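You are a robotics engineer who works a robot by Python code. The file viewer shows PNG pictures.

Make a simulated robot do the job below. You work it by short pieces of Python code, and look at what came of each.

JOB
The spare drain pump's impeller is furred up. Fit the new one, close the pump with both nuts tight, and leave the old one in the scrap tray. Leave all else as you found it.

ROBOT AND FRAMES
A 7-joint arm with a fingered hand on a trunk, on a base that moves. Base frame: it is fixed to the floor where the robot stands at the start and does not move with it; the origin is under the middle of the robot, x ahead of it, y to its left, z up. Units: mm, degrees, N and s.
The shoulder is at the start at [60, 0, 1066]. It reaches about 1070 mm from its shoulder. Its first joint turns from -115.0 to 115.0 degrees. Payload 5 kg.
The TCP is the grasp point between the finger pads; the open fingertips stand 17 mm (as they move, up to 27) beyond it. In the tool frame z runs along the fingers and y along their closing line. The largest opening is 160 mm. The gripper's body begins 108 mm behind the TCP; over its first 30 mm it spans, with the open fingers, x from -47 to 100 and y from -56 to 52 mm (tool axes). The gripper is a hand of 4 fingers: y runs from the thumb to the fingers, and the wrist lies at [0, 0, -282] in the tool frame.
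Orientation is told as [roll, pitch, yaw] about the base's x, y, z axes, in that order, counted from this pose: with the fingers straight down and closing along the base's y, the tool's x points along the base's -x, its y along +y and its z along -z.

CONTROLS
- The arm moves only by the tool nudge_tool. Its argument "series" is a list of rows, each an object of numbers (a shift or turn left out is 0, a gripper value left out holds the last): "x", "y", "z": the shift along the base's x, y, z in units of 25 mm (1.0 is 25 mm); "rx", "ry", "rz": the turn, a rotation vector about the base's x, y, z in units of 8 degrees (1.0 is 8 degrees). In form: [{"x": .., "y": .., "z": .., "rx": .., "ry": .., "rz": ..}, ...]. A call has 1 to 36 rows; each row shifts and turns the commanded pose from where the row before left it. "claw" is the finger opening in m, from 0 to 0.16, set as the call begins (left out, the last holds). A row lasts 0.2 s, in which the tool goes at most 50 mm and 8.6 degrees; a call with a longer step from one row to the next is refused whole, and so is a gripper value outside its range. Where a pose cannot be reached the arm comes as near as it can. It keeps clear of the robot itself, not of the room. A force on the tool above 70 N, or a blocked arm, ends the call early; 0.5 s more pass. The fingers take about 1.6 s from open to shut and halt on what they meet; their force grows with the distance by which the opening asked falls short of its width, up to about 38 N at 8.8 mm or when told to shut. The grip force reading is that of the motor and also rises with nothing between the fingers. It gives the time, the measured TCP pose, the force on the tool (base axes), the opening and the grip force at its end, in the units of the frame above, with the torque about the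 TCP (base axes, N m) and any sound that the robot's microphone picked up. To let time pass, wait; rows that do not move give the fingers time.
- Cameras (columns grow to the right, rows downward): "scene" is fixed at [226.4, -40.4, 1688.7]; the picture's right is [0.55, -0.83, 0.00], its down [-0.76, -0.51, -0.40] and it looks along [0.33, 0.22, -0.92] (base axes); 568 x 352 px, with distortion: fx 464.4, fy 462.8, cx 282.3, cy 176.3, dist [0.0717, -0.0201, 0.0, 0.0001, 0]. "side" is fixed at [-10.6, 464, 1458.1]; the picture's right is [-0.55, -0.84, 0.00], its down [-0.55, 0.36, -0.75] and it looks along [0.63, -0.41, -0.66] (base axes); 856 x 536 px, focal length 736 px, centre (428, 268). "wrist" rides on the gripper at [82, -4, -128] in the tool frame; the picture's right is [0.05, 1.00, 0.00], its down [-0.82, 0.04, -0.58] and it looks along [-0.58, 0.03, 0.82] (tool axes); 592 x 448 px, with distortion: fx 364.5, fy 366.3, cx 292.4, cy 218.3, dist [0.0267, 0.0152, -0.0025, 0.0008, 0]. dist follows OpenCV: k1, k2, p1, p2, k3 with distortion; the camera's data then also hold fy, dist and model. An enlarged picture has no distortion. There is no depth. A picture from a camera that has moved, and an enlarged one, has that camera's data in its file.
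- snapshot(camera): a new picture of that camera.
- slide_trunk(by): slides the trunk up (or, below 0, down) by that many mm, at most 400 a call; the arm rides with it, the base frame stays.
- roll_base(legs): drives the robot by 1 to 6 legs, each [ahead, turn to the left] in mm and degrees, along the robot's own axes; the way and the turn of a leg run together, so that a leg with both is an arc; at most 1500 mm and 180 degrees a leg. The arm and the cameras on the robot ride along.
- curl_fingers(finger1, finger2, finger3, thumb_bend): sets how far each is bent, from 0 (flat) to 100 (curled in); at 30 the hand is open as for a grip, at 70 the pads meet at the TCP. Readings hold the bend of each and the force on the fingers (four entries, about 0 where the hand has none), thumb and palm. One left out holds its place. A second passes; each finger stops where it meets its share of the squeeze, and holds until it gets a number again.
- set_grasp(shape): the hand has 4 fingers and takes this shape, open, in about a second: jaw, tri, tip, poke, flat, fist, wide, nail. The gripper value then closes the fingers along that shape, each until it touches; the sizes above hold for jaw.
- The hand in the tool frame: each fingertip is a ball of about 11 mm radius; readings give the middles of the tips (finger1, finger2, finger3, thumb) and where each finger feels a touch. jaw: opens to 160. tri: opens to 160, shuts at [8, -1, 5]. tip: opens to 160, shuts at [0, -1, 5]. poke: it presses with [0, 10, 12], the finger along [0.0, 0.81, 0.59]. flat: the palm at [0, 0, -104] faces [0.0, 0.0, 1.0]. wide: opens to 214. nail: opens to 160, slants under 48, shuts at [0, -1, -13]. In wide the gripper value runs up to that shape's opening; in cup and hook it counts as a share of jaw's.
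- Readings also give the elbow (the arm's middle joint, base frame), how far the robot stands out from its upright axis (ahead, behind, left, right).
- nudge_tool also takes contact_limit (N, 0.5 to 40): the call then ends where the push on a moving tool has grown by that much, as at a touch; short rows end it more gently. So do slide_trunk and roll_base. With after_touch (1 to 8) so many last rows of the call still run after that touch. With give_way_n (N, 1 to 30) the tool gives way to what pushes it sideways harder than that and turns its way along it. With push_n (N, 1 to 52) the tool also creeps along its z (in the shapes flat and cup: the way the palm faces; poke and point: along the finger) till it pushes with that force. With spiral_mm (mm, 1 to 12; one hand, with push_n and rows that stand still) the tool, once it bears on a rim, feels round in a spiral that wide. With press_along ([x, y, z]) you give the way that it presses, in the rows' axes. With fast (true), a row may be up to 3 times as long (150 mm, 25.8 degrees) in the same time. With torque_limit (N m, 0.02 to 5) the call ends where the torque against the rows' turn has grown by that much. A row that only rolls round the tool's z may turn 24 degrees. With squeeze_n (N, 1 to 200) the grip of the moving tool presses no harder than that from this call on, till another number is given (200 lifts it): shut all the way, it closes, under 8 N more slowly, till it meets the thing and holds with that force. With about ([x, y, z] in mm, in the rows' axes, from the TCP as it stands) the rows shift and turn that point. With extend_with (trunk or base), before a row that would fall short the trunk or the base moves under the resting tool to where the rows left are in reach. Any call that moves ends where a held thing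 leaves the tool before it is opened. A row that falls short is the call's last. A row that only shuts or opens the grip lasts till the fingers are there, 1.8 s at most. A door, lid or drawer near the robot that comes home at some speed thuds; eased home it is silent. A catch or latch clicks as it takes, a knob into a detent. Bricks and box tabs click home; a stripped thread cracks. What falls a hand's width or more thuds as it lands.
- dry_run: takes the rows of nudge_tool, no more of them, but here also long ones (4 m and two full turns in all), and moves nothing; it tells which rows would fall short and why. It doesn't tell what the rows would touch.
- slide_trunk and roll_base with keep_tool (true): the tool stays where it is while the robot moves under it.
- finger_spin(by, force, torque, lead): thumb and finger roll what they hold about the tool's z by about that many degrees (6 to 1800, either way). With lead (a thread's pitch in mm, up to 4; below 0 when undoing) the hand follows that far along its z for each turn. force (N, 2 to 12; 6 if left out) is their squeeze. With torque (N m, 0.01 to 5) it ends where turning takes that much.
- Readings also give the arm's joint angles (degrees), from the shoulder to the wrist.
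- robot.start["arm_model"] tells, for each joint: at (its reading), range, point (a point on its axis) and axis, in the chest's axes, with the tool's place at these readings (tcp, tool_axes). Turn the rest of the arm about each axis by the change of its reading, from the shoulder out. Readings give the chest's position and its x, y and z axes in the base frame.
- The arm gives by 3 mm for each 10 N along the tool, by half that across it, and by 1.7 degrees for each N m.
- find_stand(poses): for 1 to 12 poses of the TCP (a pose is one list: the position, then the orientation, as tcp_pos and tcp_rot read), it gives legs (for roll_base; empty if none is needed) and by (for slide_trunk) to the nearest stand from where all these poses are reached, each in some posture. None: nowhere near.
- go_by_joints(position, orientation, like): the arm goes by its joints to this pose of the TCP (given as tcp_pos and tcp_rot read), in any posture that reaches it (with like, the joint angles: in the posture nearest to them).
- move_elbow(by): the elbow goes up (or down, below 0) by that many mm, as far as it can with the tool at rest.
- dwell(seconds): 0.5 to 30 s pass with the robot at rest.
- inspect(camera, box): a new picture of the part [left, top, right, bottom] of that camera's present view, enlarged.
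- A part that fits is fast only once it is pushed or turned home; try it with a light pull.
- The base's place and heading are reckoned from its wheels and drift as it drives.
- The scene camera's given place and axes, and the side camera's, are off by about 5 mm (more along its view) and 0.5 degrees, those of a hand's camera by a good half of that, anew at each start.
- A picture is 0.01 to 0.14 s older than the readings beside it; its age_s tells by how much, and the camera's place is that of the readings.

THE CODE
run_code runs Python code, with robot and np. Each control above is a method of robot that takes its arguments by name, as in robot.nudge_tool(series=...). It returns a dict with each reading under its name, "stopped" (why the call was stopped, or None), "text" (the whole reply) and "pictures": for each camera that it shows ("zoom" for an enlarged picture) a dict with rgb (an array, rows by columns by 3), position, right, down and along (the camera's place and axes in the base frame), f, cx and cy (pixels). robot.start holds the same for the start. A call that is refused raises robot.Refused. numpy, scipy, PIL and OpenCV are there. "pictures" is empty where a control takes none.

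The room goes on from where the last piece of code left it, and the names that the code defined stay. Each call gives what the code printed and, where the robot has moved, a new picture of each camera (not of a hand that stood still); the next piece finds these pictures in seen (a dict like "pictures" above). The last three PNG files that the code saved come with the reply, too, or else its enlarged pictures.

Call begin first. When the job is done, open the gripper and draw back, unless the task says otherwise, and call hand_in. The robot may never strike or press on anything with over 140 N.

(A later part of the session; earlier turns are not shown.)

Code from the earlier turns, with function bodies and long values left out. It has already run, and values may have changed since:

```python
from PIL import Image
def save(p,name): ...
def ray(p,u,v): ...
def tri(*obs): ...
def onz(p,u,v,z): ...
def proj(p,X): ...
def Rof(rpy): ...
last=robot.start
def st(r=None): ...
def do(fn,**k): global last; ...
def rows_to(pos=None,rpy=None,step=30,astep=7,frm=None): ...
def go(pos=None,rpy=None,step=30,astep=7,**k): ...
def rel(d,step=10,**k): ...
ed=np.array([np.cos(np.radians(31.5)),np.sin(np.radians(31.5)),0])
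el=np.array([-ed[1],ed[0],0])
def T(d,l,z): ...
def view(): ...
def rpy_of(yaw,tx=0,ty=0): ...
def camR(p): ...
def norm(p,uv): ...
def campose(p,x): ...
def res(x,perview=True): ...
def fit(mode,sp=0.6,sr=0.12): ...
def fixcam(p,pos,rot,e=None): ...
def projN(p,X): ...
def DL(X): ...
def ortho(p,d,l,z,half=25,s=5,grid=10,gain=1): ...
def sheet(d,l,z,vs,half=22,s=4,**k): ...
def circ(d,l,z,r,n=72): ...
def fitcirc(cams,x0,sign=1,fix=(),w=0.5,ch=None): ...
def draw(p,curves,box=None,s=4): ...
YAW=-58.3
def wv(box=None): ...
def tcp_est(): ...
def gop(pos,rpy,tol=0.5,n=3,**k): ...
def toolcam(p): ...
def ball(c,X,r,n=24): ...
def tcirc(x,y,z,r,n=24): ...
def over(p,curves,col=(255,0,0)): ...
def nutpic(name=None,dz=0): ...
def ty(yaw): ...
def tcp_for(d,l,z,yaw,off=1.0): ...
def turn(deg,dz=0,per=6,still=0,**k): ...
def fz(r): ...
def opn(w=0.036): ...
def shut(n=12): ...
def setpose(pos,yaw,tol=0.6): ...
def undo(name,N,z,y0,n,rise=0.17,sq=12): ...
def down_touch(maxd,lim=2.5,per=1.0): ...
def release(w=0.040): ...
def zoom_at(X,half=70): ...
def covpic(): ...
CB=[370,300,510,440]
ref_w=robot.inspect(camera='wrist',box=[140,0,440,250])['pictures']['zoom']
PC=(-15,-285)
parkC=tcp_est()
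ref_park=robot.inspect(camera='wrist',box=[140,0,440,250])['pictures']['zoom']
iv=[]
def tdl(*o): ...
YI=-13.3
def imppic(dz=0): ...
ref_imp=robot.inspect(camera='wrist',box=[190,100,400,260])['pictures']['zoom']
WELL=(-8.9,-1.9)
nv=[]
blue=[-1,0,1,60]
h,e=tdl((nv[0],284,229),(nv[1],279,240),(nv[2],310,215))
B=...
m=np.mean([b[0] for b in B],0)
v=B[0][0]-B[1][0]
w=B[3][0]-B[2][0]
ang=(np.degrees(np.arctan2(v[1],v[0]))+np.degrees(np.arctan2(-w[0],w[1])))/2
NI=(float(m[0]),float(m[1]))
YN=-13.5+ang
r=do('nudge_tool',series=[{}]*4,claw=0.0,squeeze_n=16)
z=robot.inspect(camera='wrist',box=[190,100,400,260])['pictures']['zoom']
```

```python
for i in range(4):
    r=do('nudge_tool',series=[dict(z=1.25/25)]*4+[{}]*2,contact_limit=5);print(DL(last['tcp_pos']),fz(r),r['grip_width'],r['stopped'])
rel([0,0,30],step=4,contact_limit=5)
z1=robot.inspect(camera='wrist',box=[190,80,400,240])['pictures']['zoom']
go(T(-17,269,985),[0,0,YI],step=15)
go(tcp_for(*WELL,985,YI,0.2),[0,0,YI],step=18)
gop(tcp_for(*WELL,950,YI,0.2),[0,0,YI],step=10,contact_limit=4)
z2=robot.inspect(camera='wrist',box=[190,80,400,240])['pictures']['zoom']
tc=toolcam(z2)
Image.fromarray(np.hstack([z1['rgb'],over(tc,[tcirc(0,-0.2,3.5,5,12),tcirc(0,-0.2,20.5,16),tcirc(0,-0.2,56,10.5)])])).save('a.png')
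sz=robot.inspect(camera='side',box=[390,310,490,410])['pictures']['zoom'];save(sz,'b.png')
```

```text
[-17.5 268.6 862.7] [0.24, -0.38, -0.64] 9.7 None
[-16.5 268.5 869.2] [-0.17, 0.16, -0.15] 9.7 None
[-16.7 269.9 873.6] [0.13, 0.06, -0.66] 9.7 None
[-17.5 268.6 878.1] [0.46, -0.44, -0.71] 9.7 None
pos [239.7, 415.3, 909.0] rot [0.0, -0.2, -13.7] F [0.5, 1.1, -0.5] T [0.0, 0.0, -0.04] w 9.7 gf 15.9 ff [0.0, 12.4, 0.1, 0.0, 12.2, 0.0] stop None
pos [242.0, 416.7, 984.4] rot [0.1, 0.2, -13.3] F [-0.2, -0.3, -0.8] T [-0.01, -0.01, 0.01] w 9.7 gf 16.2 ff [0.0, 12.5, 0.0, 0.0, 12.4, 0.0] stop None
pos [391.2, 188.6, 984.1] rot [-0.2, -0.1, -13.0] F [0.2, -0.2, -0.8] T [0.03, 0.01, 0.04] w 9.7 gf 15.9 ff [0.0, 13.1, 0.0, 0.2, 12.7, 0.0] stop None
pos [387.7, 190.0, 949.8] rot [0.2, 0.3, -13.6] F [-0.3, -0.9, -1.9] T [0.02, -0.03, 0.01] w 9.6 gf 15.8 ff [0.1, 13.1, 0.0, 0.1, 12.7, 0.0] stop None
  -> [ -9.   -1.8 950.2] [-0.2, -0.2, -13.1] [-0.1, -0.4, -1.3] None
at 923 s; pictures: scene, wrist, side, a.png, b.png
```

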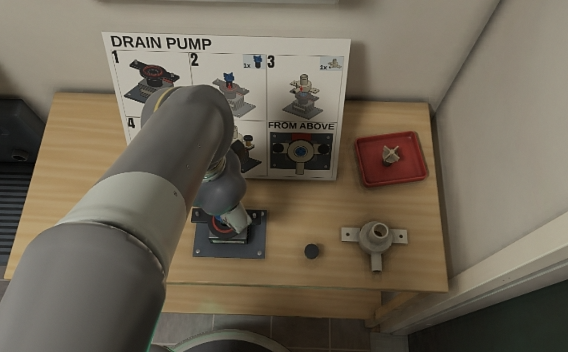

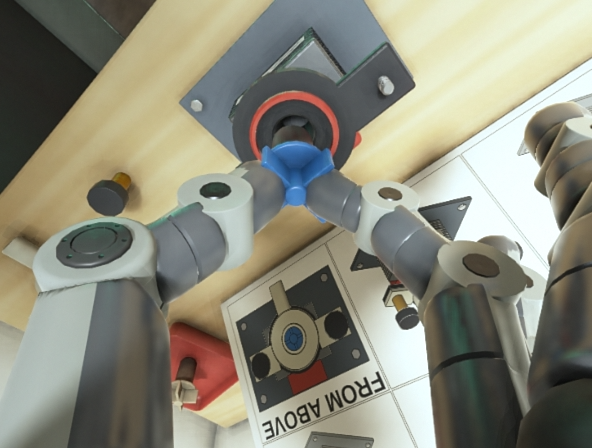

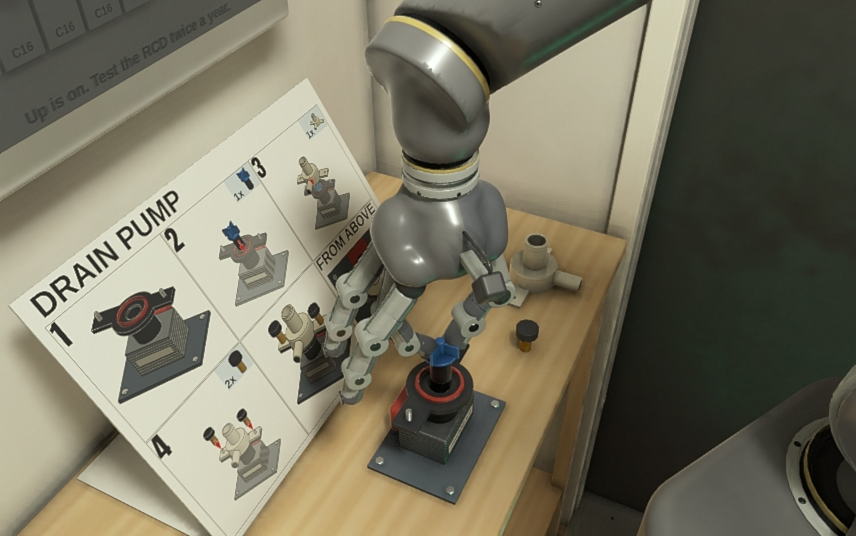

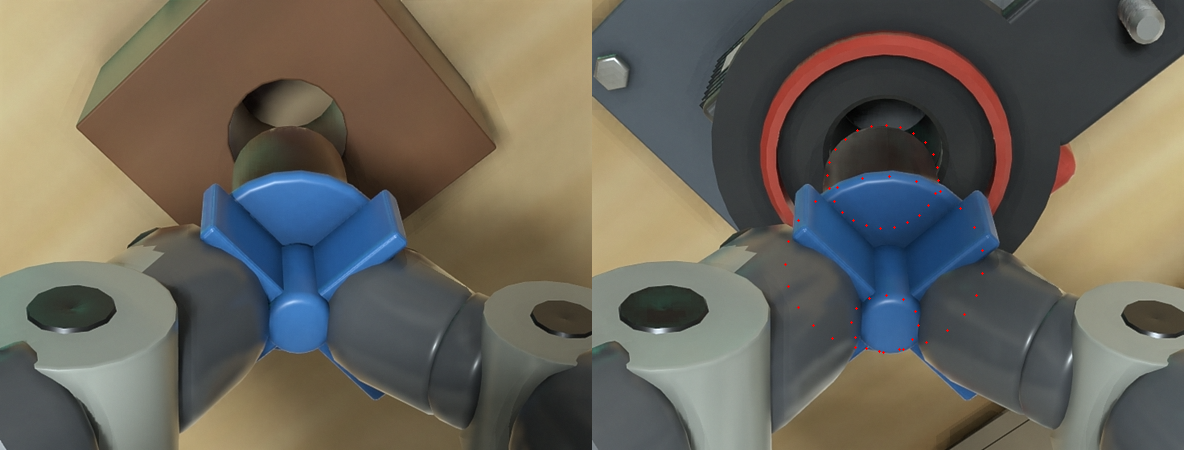

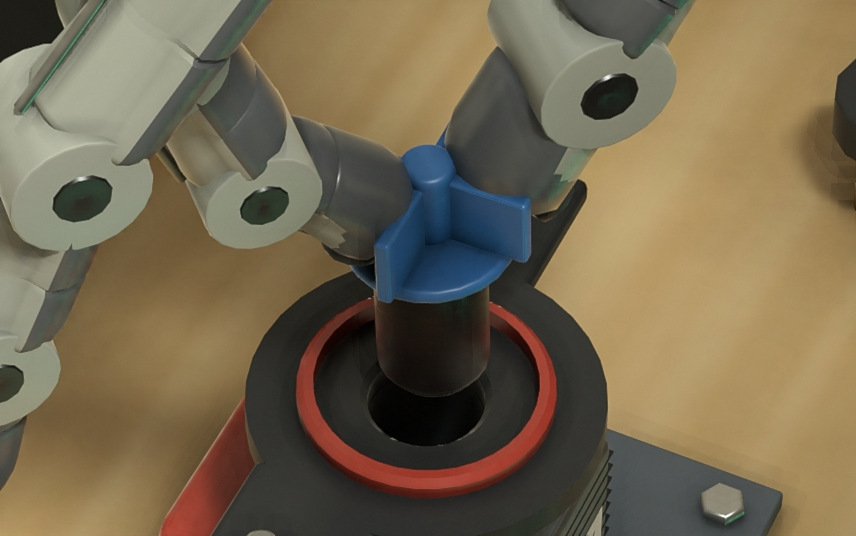

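```python
rel(0.4*ed+1.3*el+np.array([0,0,-8]),step=2,contact_limit=3)
do('dwell',seconds=0.5);print(DL(tcp_est()))
z2=robot.inspect(camera='wrist',box=[240,90,350,175])['pictures']['zoom'];save(z2,'a.png')
sz=robot.inspect(camera='side',box=[405,340,475,410])['pictures']['zoom'];save(sz,'b.png')
```

```text
pos [388.6, 191.8, 942.1] rot [-0.2, -0.2, -13.1] F [-0.8, -0.2, 0.0] T [0.04, 0.0, -0.01] w 9.6 gf 15.9 ff [0.1, 13.2, 0.0, 0.1, 12.9, 0.0] stop None
[ -8.5   0.3 942.1]
at 924 s; pictures: scene, wrist, side, a.png, b.png
```

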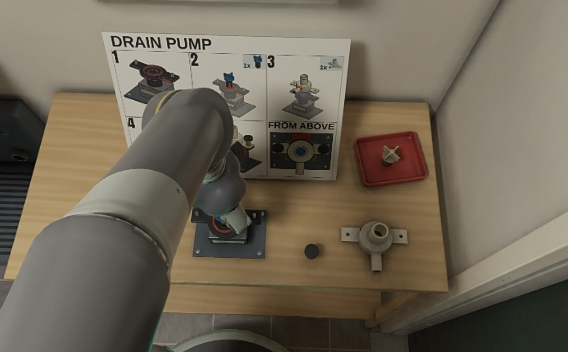

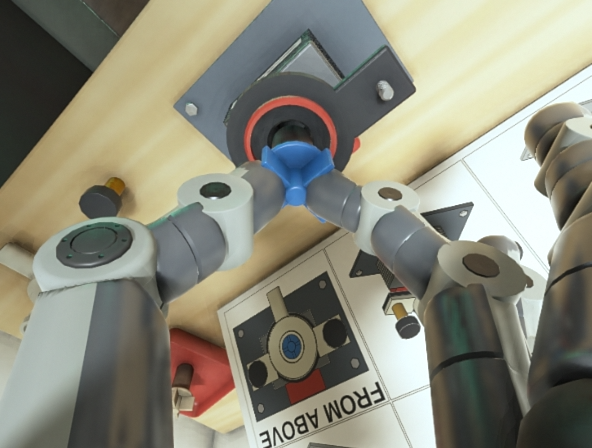

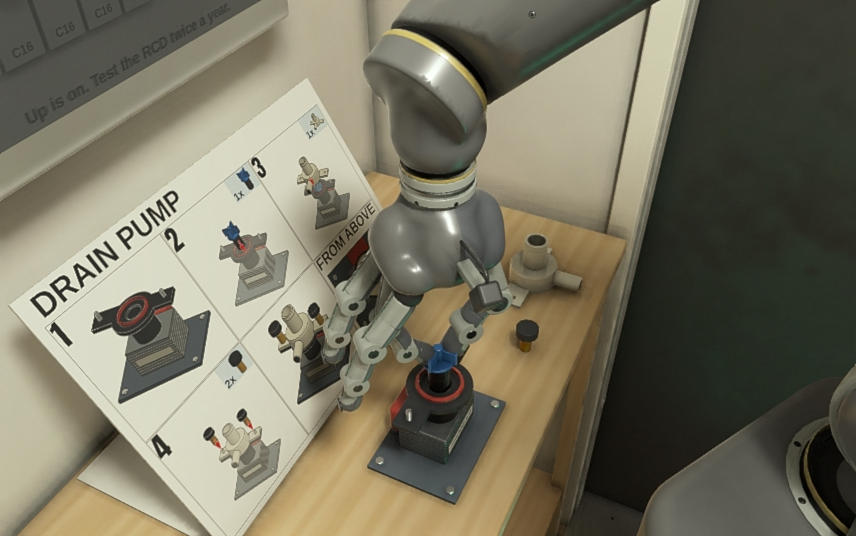

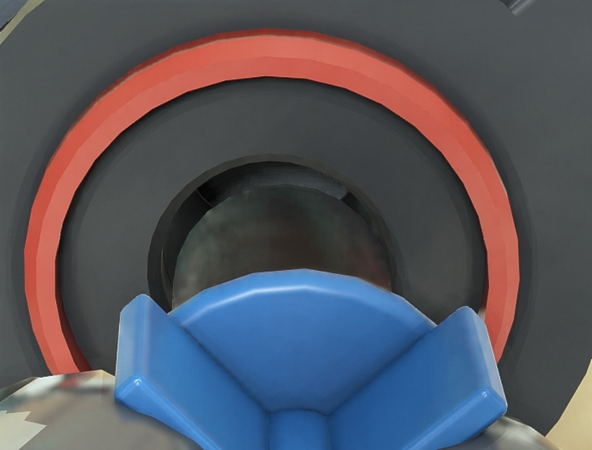

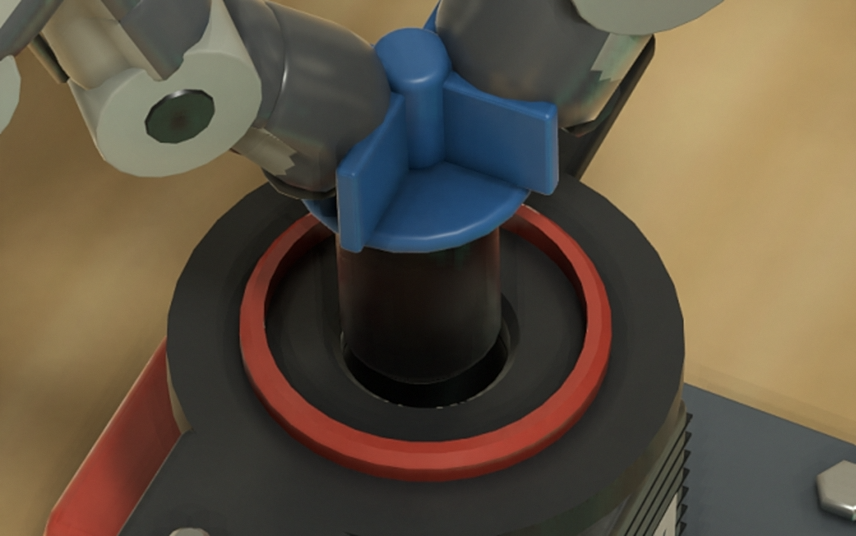

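```python
rel(-0.6*ty(YI)+np.array([0,0,-1]),step=2)
for i in range(8):
    n=min(5,int(np.ceil(last['tcp_pos'][2]-903)))
    if n<1: break
    r=do('nudge_tool',series=[dict(z=-1/25)]*n+[{}]*2,contact_limit=3);print(DL(last['tcp_pos']),fz(r),r['grip_width'],r['stopped'])
    if r['stopped']: break
r=do('dwell',seconds=0.5);print(r['text'])
z=robot.inspect(camera='wrist',box=[190,100,400,260])['pictures']['zoom']
Image.fromarray(np.hstack([ref_imp['rgb'],z['rgb']])).save('a.png')
save(robot.inspect(camera='side',box=[390,330,490,430])['pictures']['zoom'],'b.png')
```

```text
pos [387.8, 189.8, 940.2] rot [-0.2, -0.1, -13.1] F [-0.3, 0.3, -0.3] T [0.01, 0.03, -0.03] w 9.6 gf 15.6 ff [0.0, 13.2, 0.0, 0.0, 12.9, 0.0] stop None
[ -8.6  -0.7 936.9] [-0.05, 0.06, -0.6] 9.6 None
[ -8.7  -0.2 931.5] [-0.11, -0.22, -0.71] 9.6 None
[ -9.    0.  926.6] [0.04, 0.31, -0.61] 10.0 None
[ -9.2  -0.7 920.8] [0.29, 0.68, -0.17] 10.0 None
[ -8.4  -0.6 916.6] [-0.04, 0.05, -0.9] 9.3 None
[ -8.2  -1.3 910.9] [0.33, -0.19, -0.51] 9.2 None
[ -9.1  -0.4 908.1] [-0.5, 0.4, 0.3] 9.3 stopped in row 6: the force on the tool changed by as much as was asked; the commanded pose now lies on the row's line, as far along as the tool got
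clock: 936.7
tcp_pos: [388.5, 189.9, 908.1]
tcp_rot: [-0.1, -0.2, -13.1]
contact_force: [0.1, -0.6, 1.6]
mean force: [0.57, -0.28, 0.92]
wrist_torque: [-0.04, -0.04, 0.03]
grip_width: 9.3
gripper_force: 16.4
shape: tip
bend: [27.0, 69.0, 27.0, 67.0]
finger forces: [0.1, 14.8, 0.0, 0.0, 15.0, 0.1]
fingertips: [[29.4, 94.1, 5.1], [-0.6, 13.7, 6.2], [-30.3, 93.7, 4.6], [-0.8, -16.4, 2.8]]
touch: [-, [0.2, 7.2, 6.2], -, [-0.3, -8.9, 3.6]]
joint angles: [-11.7, 6.4, 19.2, 130.4, -16.7, 50.8, -57.0]
elbow: [134.7, 28.9, 1444.7]
trunk travel left (down, up): [-675.0, 315.0]
robot x, y, heading: [-2.7, 3.8, -0.3]
stands out: [454.0, 302.0, 345.0, 345.0]
chest position: [1.1, -0.6, 1066.4]
chest axes: [[1.0, 0.0, 0.0], [0.0, 1.0, 0.0], [0.0, 0.0, 1.0]]
at 937 s; pictures: scene, wrist, side, a.png, b.png
```

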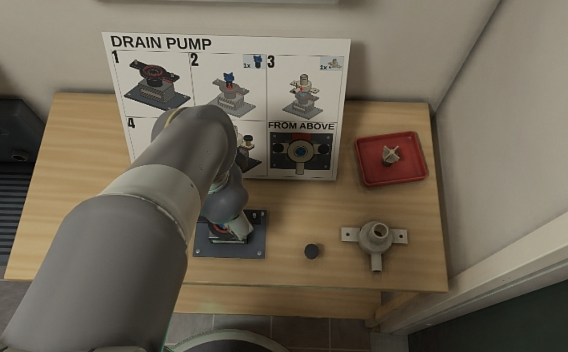

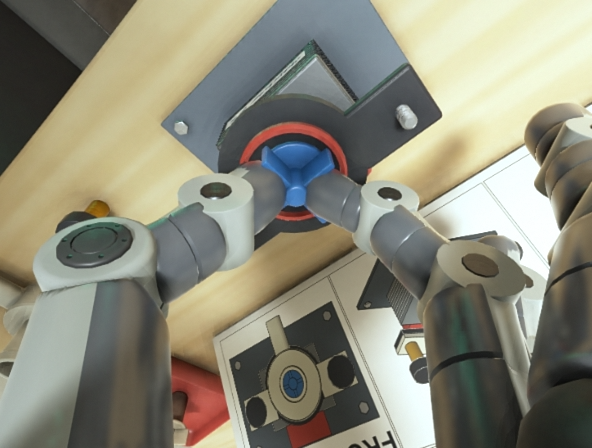

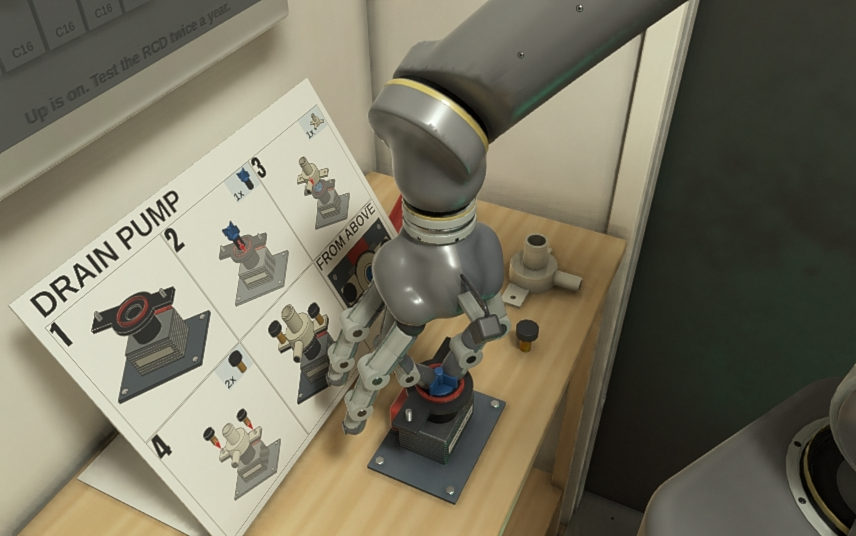

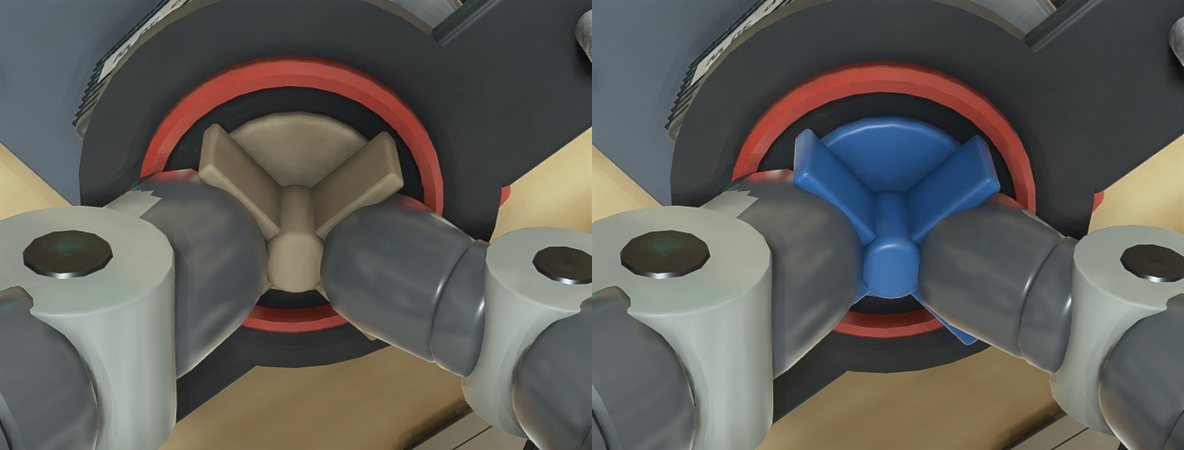

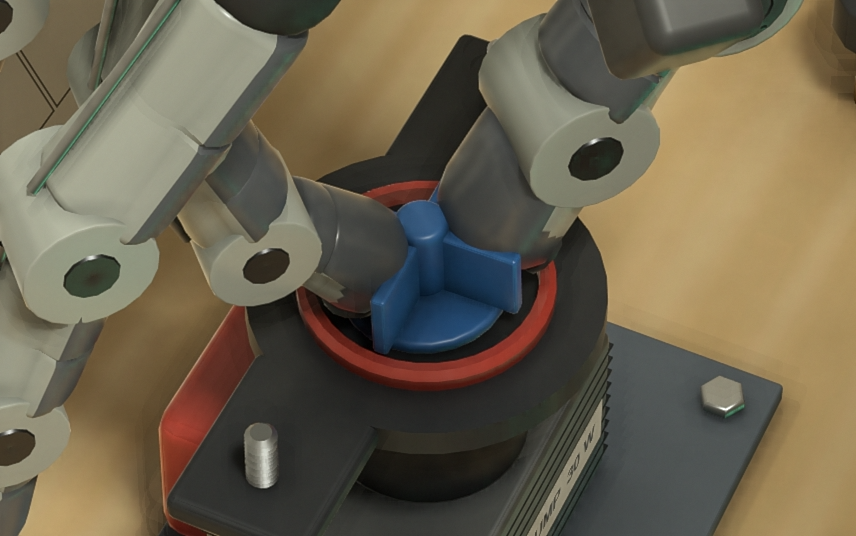

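```python
for i in range(4):
    r=do('nudge_tool',series=[dict(z=-0.7/25),{},{},{}]);print(DL(last['tcp_pos']),fz(r),r.get('touch'),[l for l in r['text'].split('\n') if 'sound' in l or 'click' in l])
    if fz(r)[2]>5: break
do('nudge_tool',series=[dict(z=0.7*(i+1)/25),{}])
release(0.019)
rel([0,0,8],step=2);rel([0,0,20],step=6)
do('nudge_tool',series=[{}]*3,claw=0.048)
iv2=[]
for pos,yw in [(T(-5,0,965),-15),(T(-9,5,960),YAW),(T(-9,-25,975),YAW)]:
    go(pos,[0,0,yw],step=25);do('dwell',seconds=0.5);iv2.append(zoom_at(T(-9,-2,895),125))
Image.fromarray(np.vstack([np.hstack([ortho(c,-9,-2,900,32,6) for c in (iv[2],iv[1],iv[0])]),np.hstack([ortho(c,-9,-2,900,32,6) for c in iv2])])).save('a.png')
save(robot.inspect(camera='side',box=[390,330,490,430])['pictures']['zoom'],'b.png')
```

```text
[ -9.1  -0.4 908.1] [0.32, 0.03, 0.85] [None, [0.3, 6.5, 6.3], None, [-0.6, -9.6, 3.4]] []
[ -9.1  -0.5 907.9] [-0.15, -0.65, 2.85] [None, [-0.1, 7.5, 6.3], None, [0.2, -9.5, 4.1]] []
[ -8.6  -1.5 905.9] [0.1, -1.26, 4.71] [None, [0.4, 7.6, 6.1], None, [-0.3, -9.8, 2.8]] []
[ -8.5  -1.5 905.9] [-0.04, -0.76, 4.54] [None, [0.1, 7.4, 6.2], None, [0.2, -9.6, 3.4]] []
8.7 6.3 [0.0, 8.3, 0.0, 0.0, 8.8, 0.0] [0.13, -0.27, 0.64]
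9.6 2.7 [0.0, 5.3, 0.0, 0.0, 6.4, 0.0] [0.0, 0.24, 0.97]
pos [389.5, 189.7, 906.6] rot [-0.2, -0.1, -13.1] F [-0.4, -0.6, -0.2] T [-0.01, 0.0, 0.0] w 18.7 gf 0.1 ff [0.0, 0.2, 0.1, 0.0, 0.0, 0.0] stop None
pos [388.8, 190.0, 915.9] rot [-0.1, -0.2, -13.1] F [-0.9, -0.9, -0.1] T [0.01, -0.03, -0.01] w 18.6 gf 0.0 ff [0.0, 0.1, 0.0, 0.0, 0.0, 0.0] stop None
pos [389.0, 189.8, 935.4] rot [-0.1, -0.2, -13.1] F [1.2, -0.2, -0.9] T [-0.01, 0.01, -0.01] w 18.6 gf 0.1 ff [0.0, 0.1, 0.0, 0.1, 0.0, 0.1] stop None
pos [392.5, 191.9, 964.6] rot [0.0, -0.3, -14.9] F [-0.5, -0.5, 0.2] T [-0.03, 0.02, -0.01] w 47.3 gf 0.2 ff [0.0, 0.1, 0.0, 0.0, 0.0, 0.1] stop None
pos [384.8, 193.6, 960.3] rot [0.0, -0.1, -58.4] F [-0.6, 0.7, -0.2] T [-0.01, 0.03, -0.01] w 47.3 gf 0.1 ff [0.0, 0.0, 0.1, 0.0, 0.1, 0.1] stop None
pos [401.8, 169.5, 976.1] rot [-0.1, 0.2, -58.7] F [0.2, 0.0, 0.0] T [0.04, 0.0, 0.0] w 47.3 gf 0.0 ff [0.0, 0.0, 0.0, 0.0, 0.1, 0.0] stop None
at 953 s; pictures: scene, wrist, side, a.png, b.png
```

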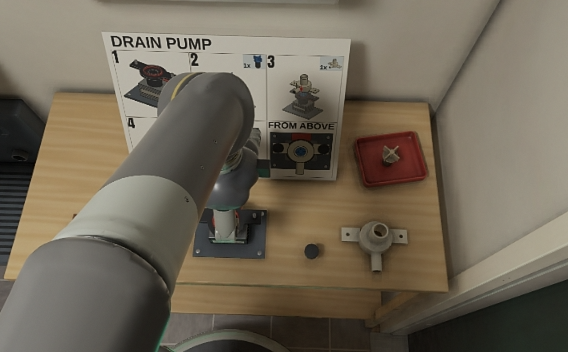

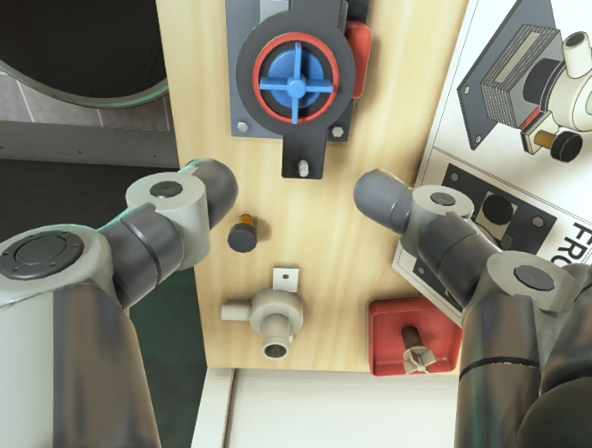

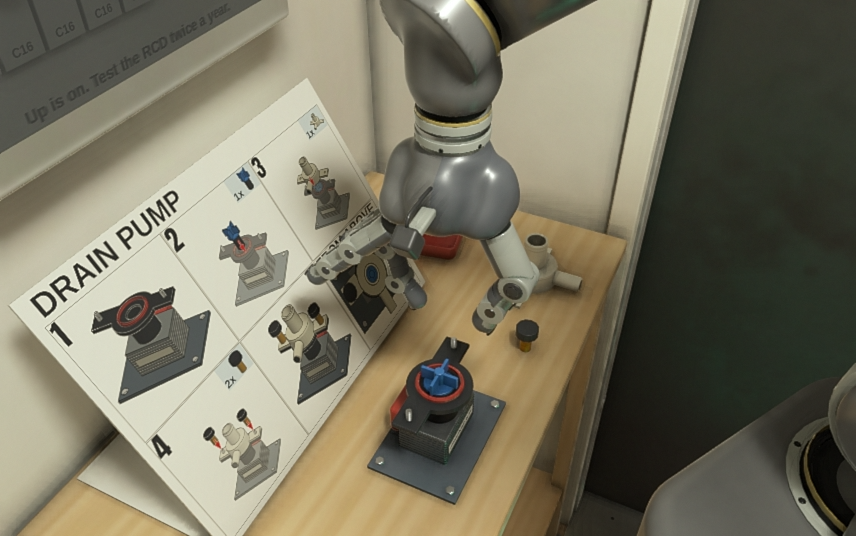

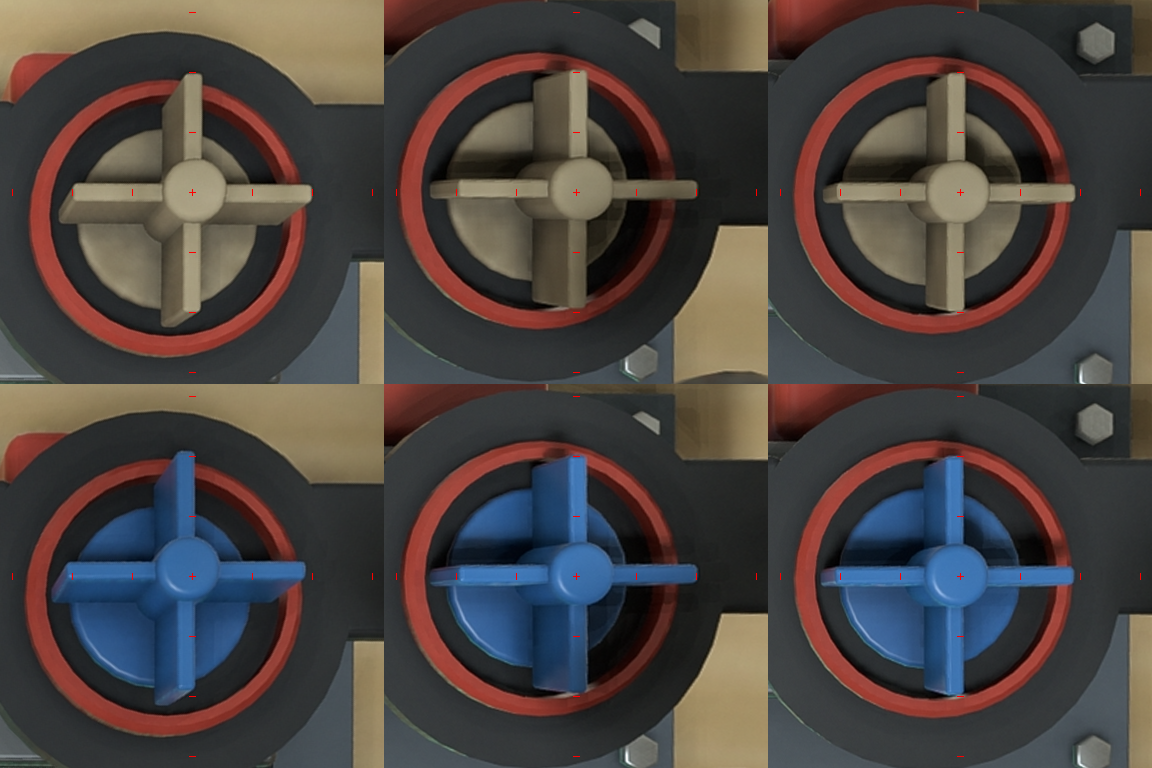

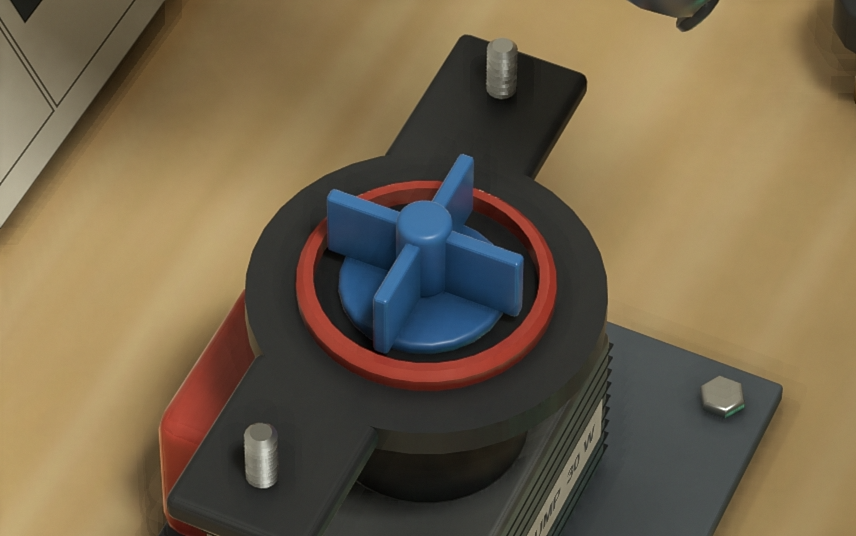

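```python
go(T(*PC,975),[0,0,YAW],step=25)
gop(parkC+[0,0,40],[0,0,YAW],step=20)
gop(parkC,[0,0,YAW],step=8,contact_limit=5)
z=robot.inspect(camera='wrist',box=[140,0,440,250])['pictures']['zoom']
r=do('nudge_tool',series=[{}]*2,claw=0.0,squeeze_n=8);r=do('nudge_tool',series=[{}]*4,claw=0.0,squeeze_n=22);print(st(),r.get('touch'),fz(r))
z2=robot.inspect(camera='wrist',box=[140,0,440,250])['pictures']['zoom']
Image.fromarray(np.hstack([ref_park['rgb']//2+z['rgb']//2,ref_w['rgb']//2+z2['rgb']//2])).save('a.png')
```

```text
pos [532.3, -57.1, 976.8] rot [0.3, 0.2, -58.3] F [0.0, -0.8, -0.3] T [0.0, 0.01, -0.01] w 47.3 gf 0.2 ff [0.1, 0.0, 0.1, 0.0, 0.1, 0.1] stop None
pos [532.1, -52.7, 890.0] rot [0.1, -0.2, -58.2] F [-1.1, -0.2, 0.7] T [0.03, 0.0, -0.02] w 47.3 gf 0.1 ff [0.0, 0.1, 0.1, 0.0, 0.1, 0.0] stop None
  -> [ -13.5 -284.9  892.2] [0.1, -0.4, -58.2] [-0.5, 0.5, -0.4] None
pos [533.3, -54.5, 850.1] rot [-0.1, 0.3, -58.2] F [-0.6, 0.1, 0.1] T [0.03, -0.01, 0.0] w 47.3 gf 0.1 ff [0.0, 0.0, 0.0, 0.0, 0.0, 0.0] stop None
  -> [ -14.  -285.   852.2] [0.1, -0.2, -58.2] [1.2, 0.5, 0.2] None
pos [533.8, -54.7, 852.2] rot [0.1, -0.2, -58.2] F [-0.5, -0.4, 0.2] T [0.02, -0.02, -0.02] w 23.5 gf 22.1 ff [0.1, 20.2, 0.1, 0.0, 20.2, 0.1] stop None [None, [0.0, 14.5, 6.2], None, [-0.1, -15.2, 3.4]] [-0.1, 0.0, 0.28]
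at 967 s; pictures: scene, wrist, side, a.png
```

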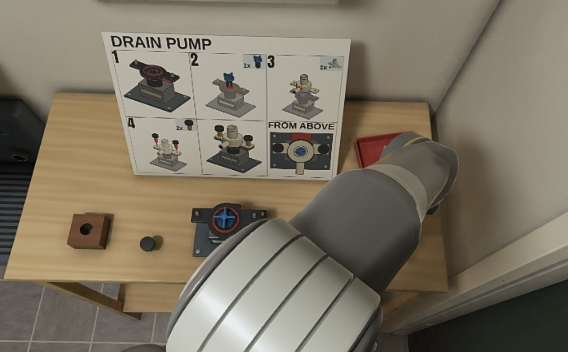

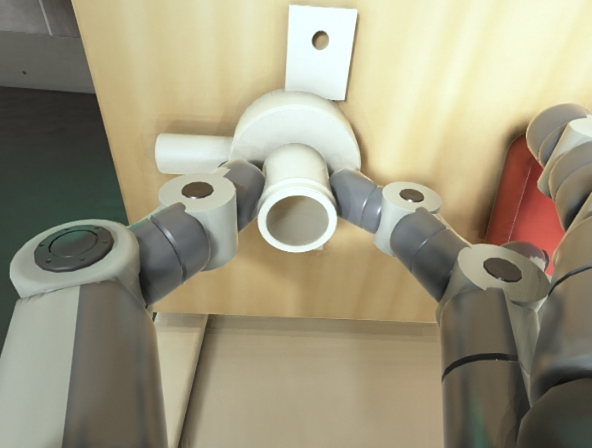

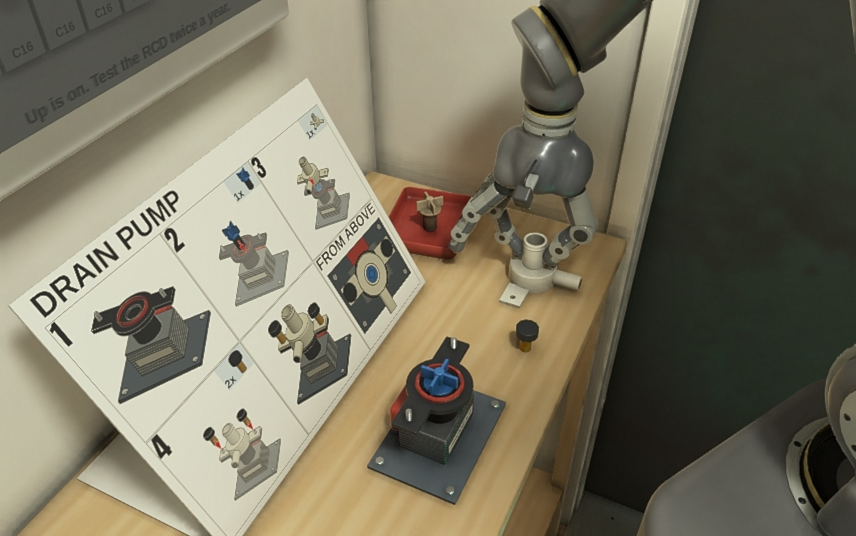

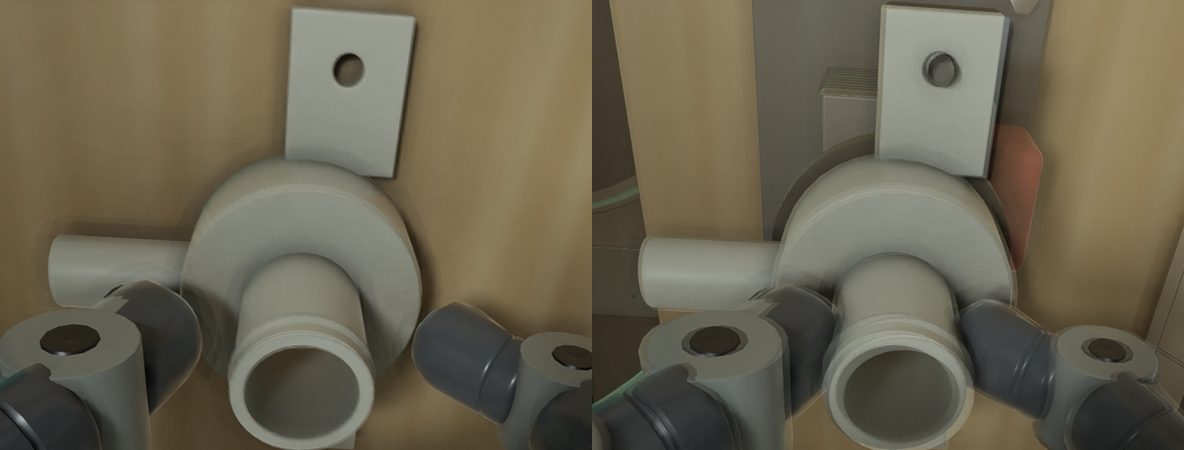

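```python
rel([0,0,20],step=5)
go(T(-14,-285,1000),[0,0,YAW],step=15)
go(T(-9.5,-1,1000),[0,0,YAW],step=18)
gop(T(-9.5,-1,965),[0,0,-58.2],step=8,contact_limit=4)
gop(T(-9.5,-1,954.5),[0,0,-58.2],step=3,contact_limit=3)
zc=wv([270,0,370,76]);save(zc,'a.png')
zs1=robot.inspect(camera='side',box=CB)['pictures']['zoom'];save(zs1,'b.png')
zw=robot.inspect(camera='wrist',box=[140,0,440,250])['pictures']['zoom']
Image.fromarray(np.hstack([ref_w['rgb'],zw['rgb']])).save('c.png')
```

```text
pos [532.4, -54.7, 871.8] rot [0.1, -0.2, -58.2] F [0.3, 0.0, -1.3] T [0.0, 0.04, 0.0] w 23.5 gf 22.6 ff [0.0, 20.2, 0.0, 0.1, 20.2, 0.0] stop None
pos [532.6, -57.3, 998.7] rot [-0.3, 0.2, -58.2] F [0.2, -0.4, -0.8] T [0.0, 0.01, -0.03] w 23.5 gf 22.6 ff [0.0, 20.2, 0.0, 0.0, 20.2, 0.1] stop None
pos [389.7, 191.2, 1000.5] rot [0.2, 0.0, -58.2] F [0.0, 0.5, -1.2] T [0.01, 0.06, 0.04] w 23.4 gf 22.1 ff [0.0, 20.1, 0.0, 0.1, 20.0, 0.1] stop None
pos [388.5, 188.8, 964.9] rot [0.2, 0.0, -58.2] F [0.2, -0.5, -0.4] T [-0.01, 0.04, 0.04] w 23.4 gf 22.1 ff [0.1, 20.1, 0.0, 0.0, 20.1, 0.0] stop None
  -> [ -9.2  -0.9 965.4] [-0.1, 0.0, -58.2] [-0.2, 0.3, -1.5] None
pos [388.7, 188.8, 954.2] rot [-0.2, 0.0, -58.2] F [0.2, -0.4, -0.4] T [0.02, 0.01, -0.02] w 23.4 gf 22.6 ff [0.0, 20.1, 0.0, 0.1, 20.1, 0.0] stop None
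  -> [ -9.5  -1.5 954.7] [0.2, -0.1, -58.3] [-0.3, -0.2, -0.3] None
at 979 s; pictures: scene, wrist, side, a.png, b.png, c.png
```

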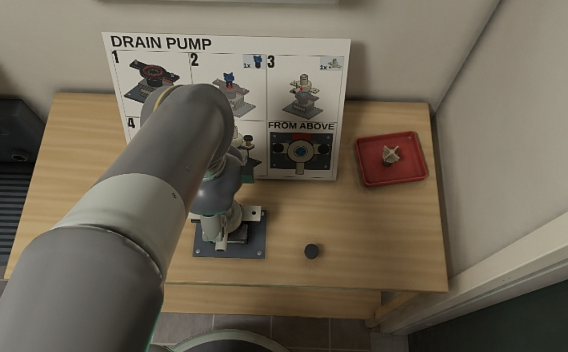

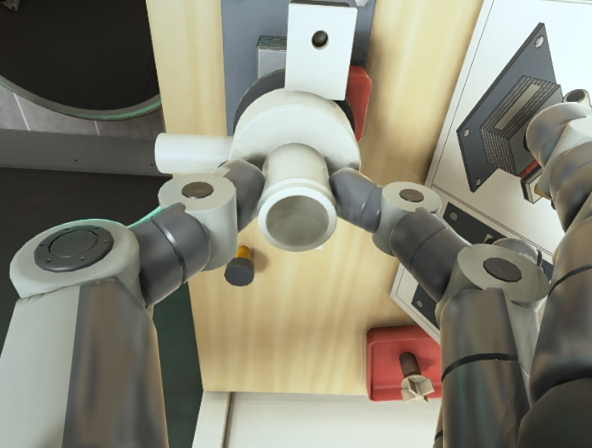

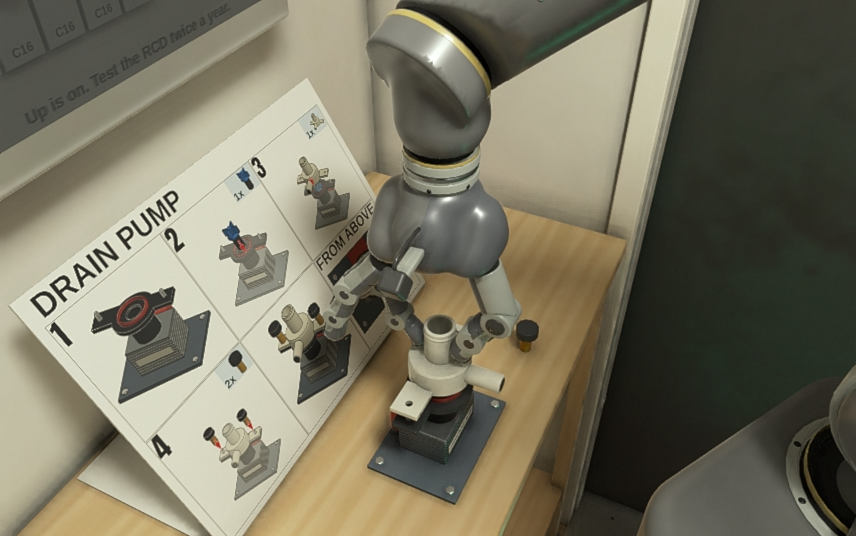

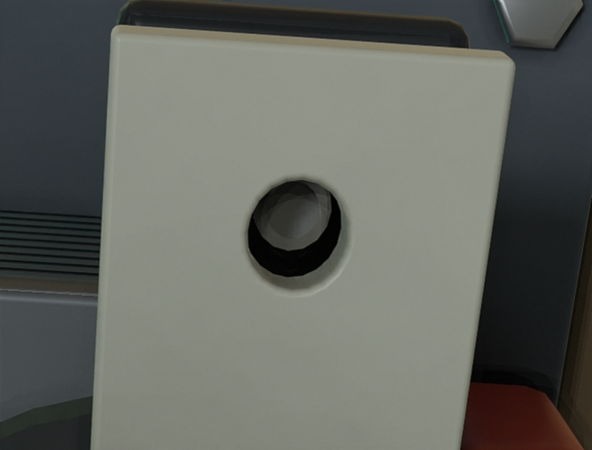

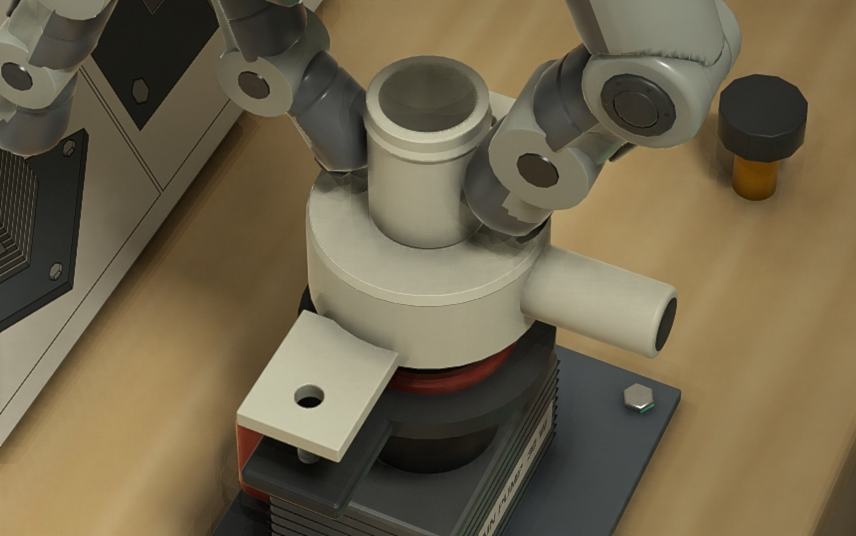

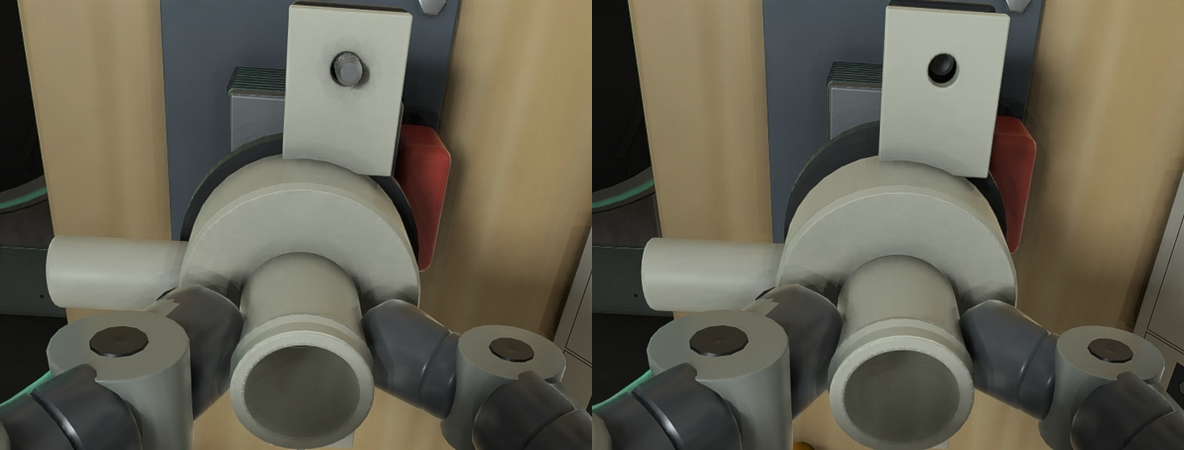

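```python
for i in range(6):
    r=do('nudge_tool',series=[dict(z=-0.8/25)]*5+[{}]*2,contact_limit=3);print(DL(last['tcp_pos']),fz(r),r['wrist_torque'],r['stopped'])
    if r['stopped']: break
r=do('dwell',seconds=0.5);print(st(),fz(r),DL(tcp_est()))
zs1=robot.inspect(camera='side',box=CB)['pictures']['zoom'];save(zs1,'b.png')
zw=robot.inspect(camera='wrist',box=[140,0,440,250])['pictures']['zoom']
Image.fromarray(np.hstack([ref_w['rgb'],zw['rgb']])).save('c.png')
save(robot.inspect(camera='scene',box=[175,190,285,265])['pictures']['zoom'],'a.png')
```

```text
[ -8.9  -2.1 950.5] [-0.45, -0.31, -0.8] [0.0, 0.01, 0.02] None
[ -8.7  -0.9 945.8] [0.21, -0.21, -1.05] [-0.01, 0.01, 0.01] None
[ -9.1  -0.9 942.6] [1.15, 0.6, -0.45] [0.01, -0.02, 0.02] None
[ -7.9  -0.4 938.8] [-0.01, 0.35, -0.48] [-0.05, 0.01, 0.01] None
[ -9.9  -0.3 936.1] [1.2, 0.6, 0.9] [0.06, -0.04, 0.01] stopped in row 6: the force on the tool changed by as much as was asked; the commanded pose now lies on the row's line, as far along as the tool got
pos [387.7, 189.6, 936.2] rot [-0.2, 0.0, -58.3] F [0.0, 0.4, 1.0] T [-0.02, -0.05, -0.01] w 23.4 gf 21.9 ff [0.0, 20.7, 0.1, 0.0, 20.5, 0.0] stop None [0.41, 0.27, 0.55] [-10.4  -0.5 936.2]
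at 988 s; pictures: scene, wrist, side, b.png, c.png, a.png
```

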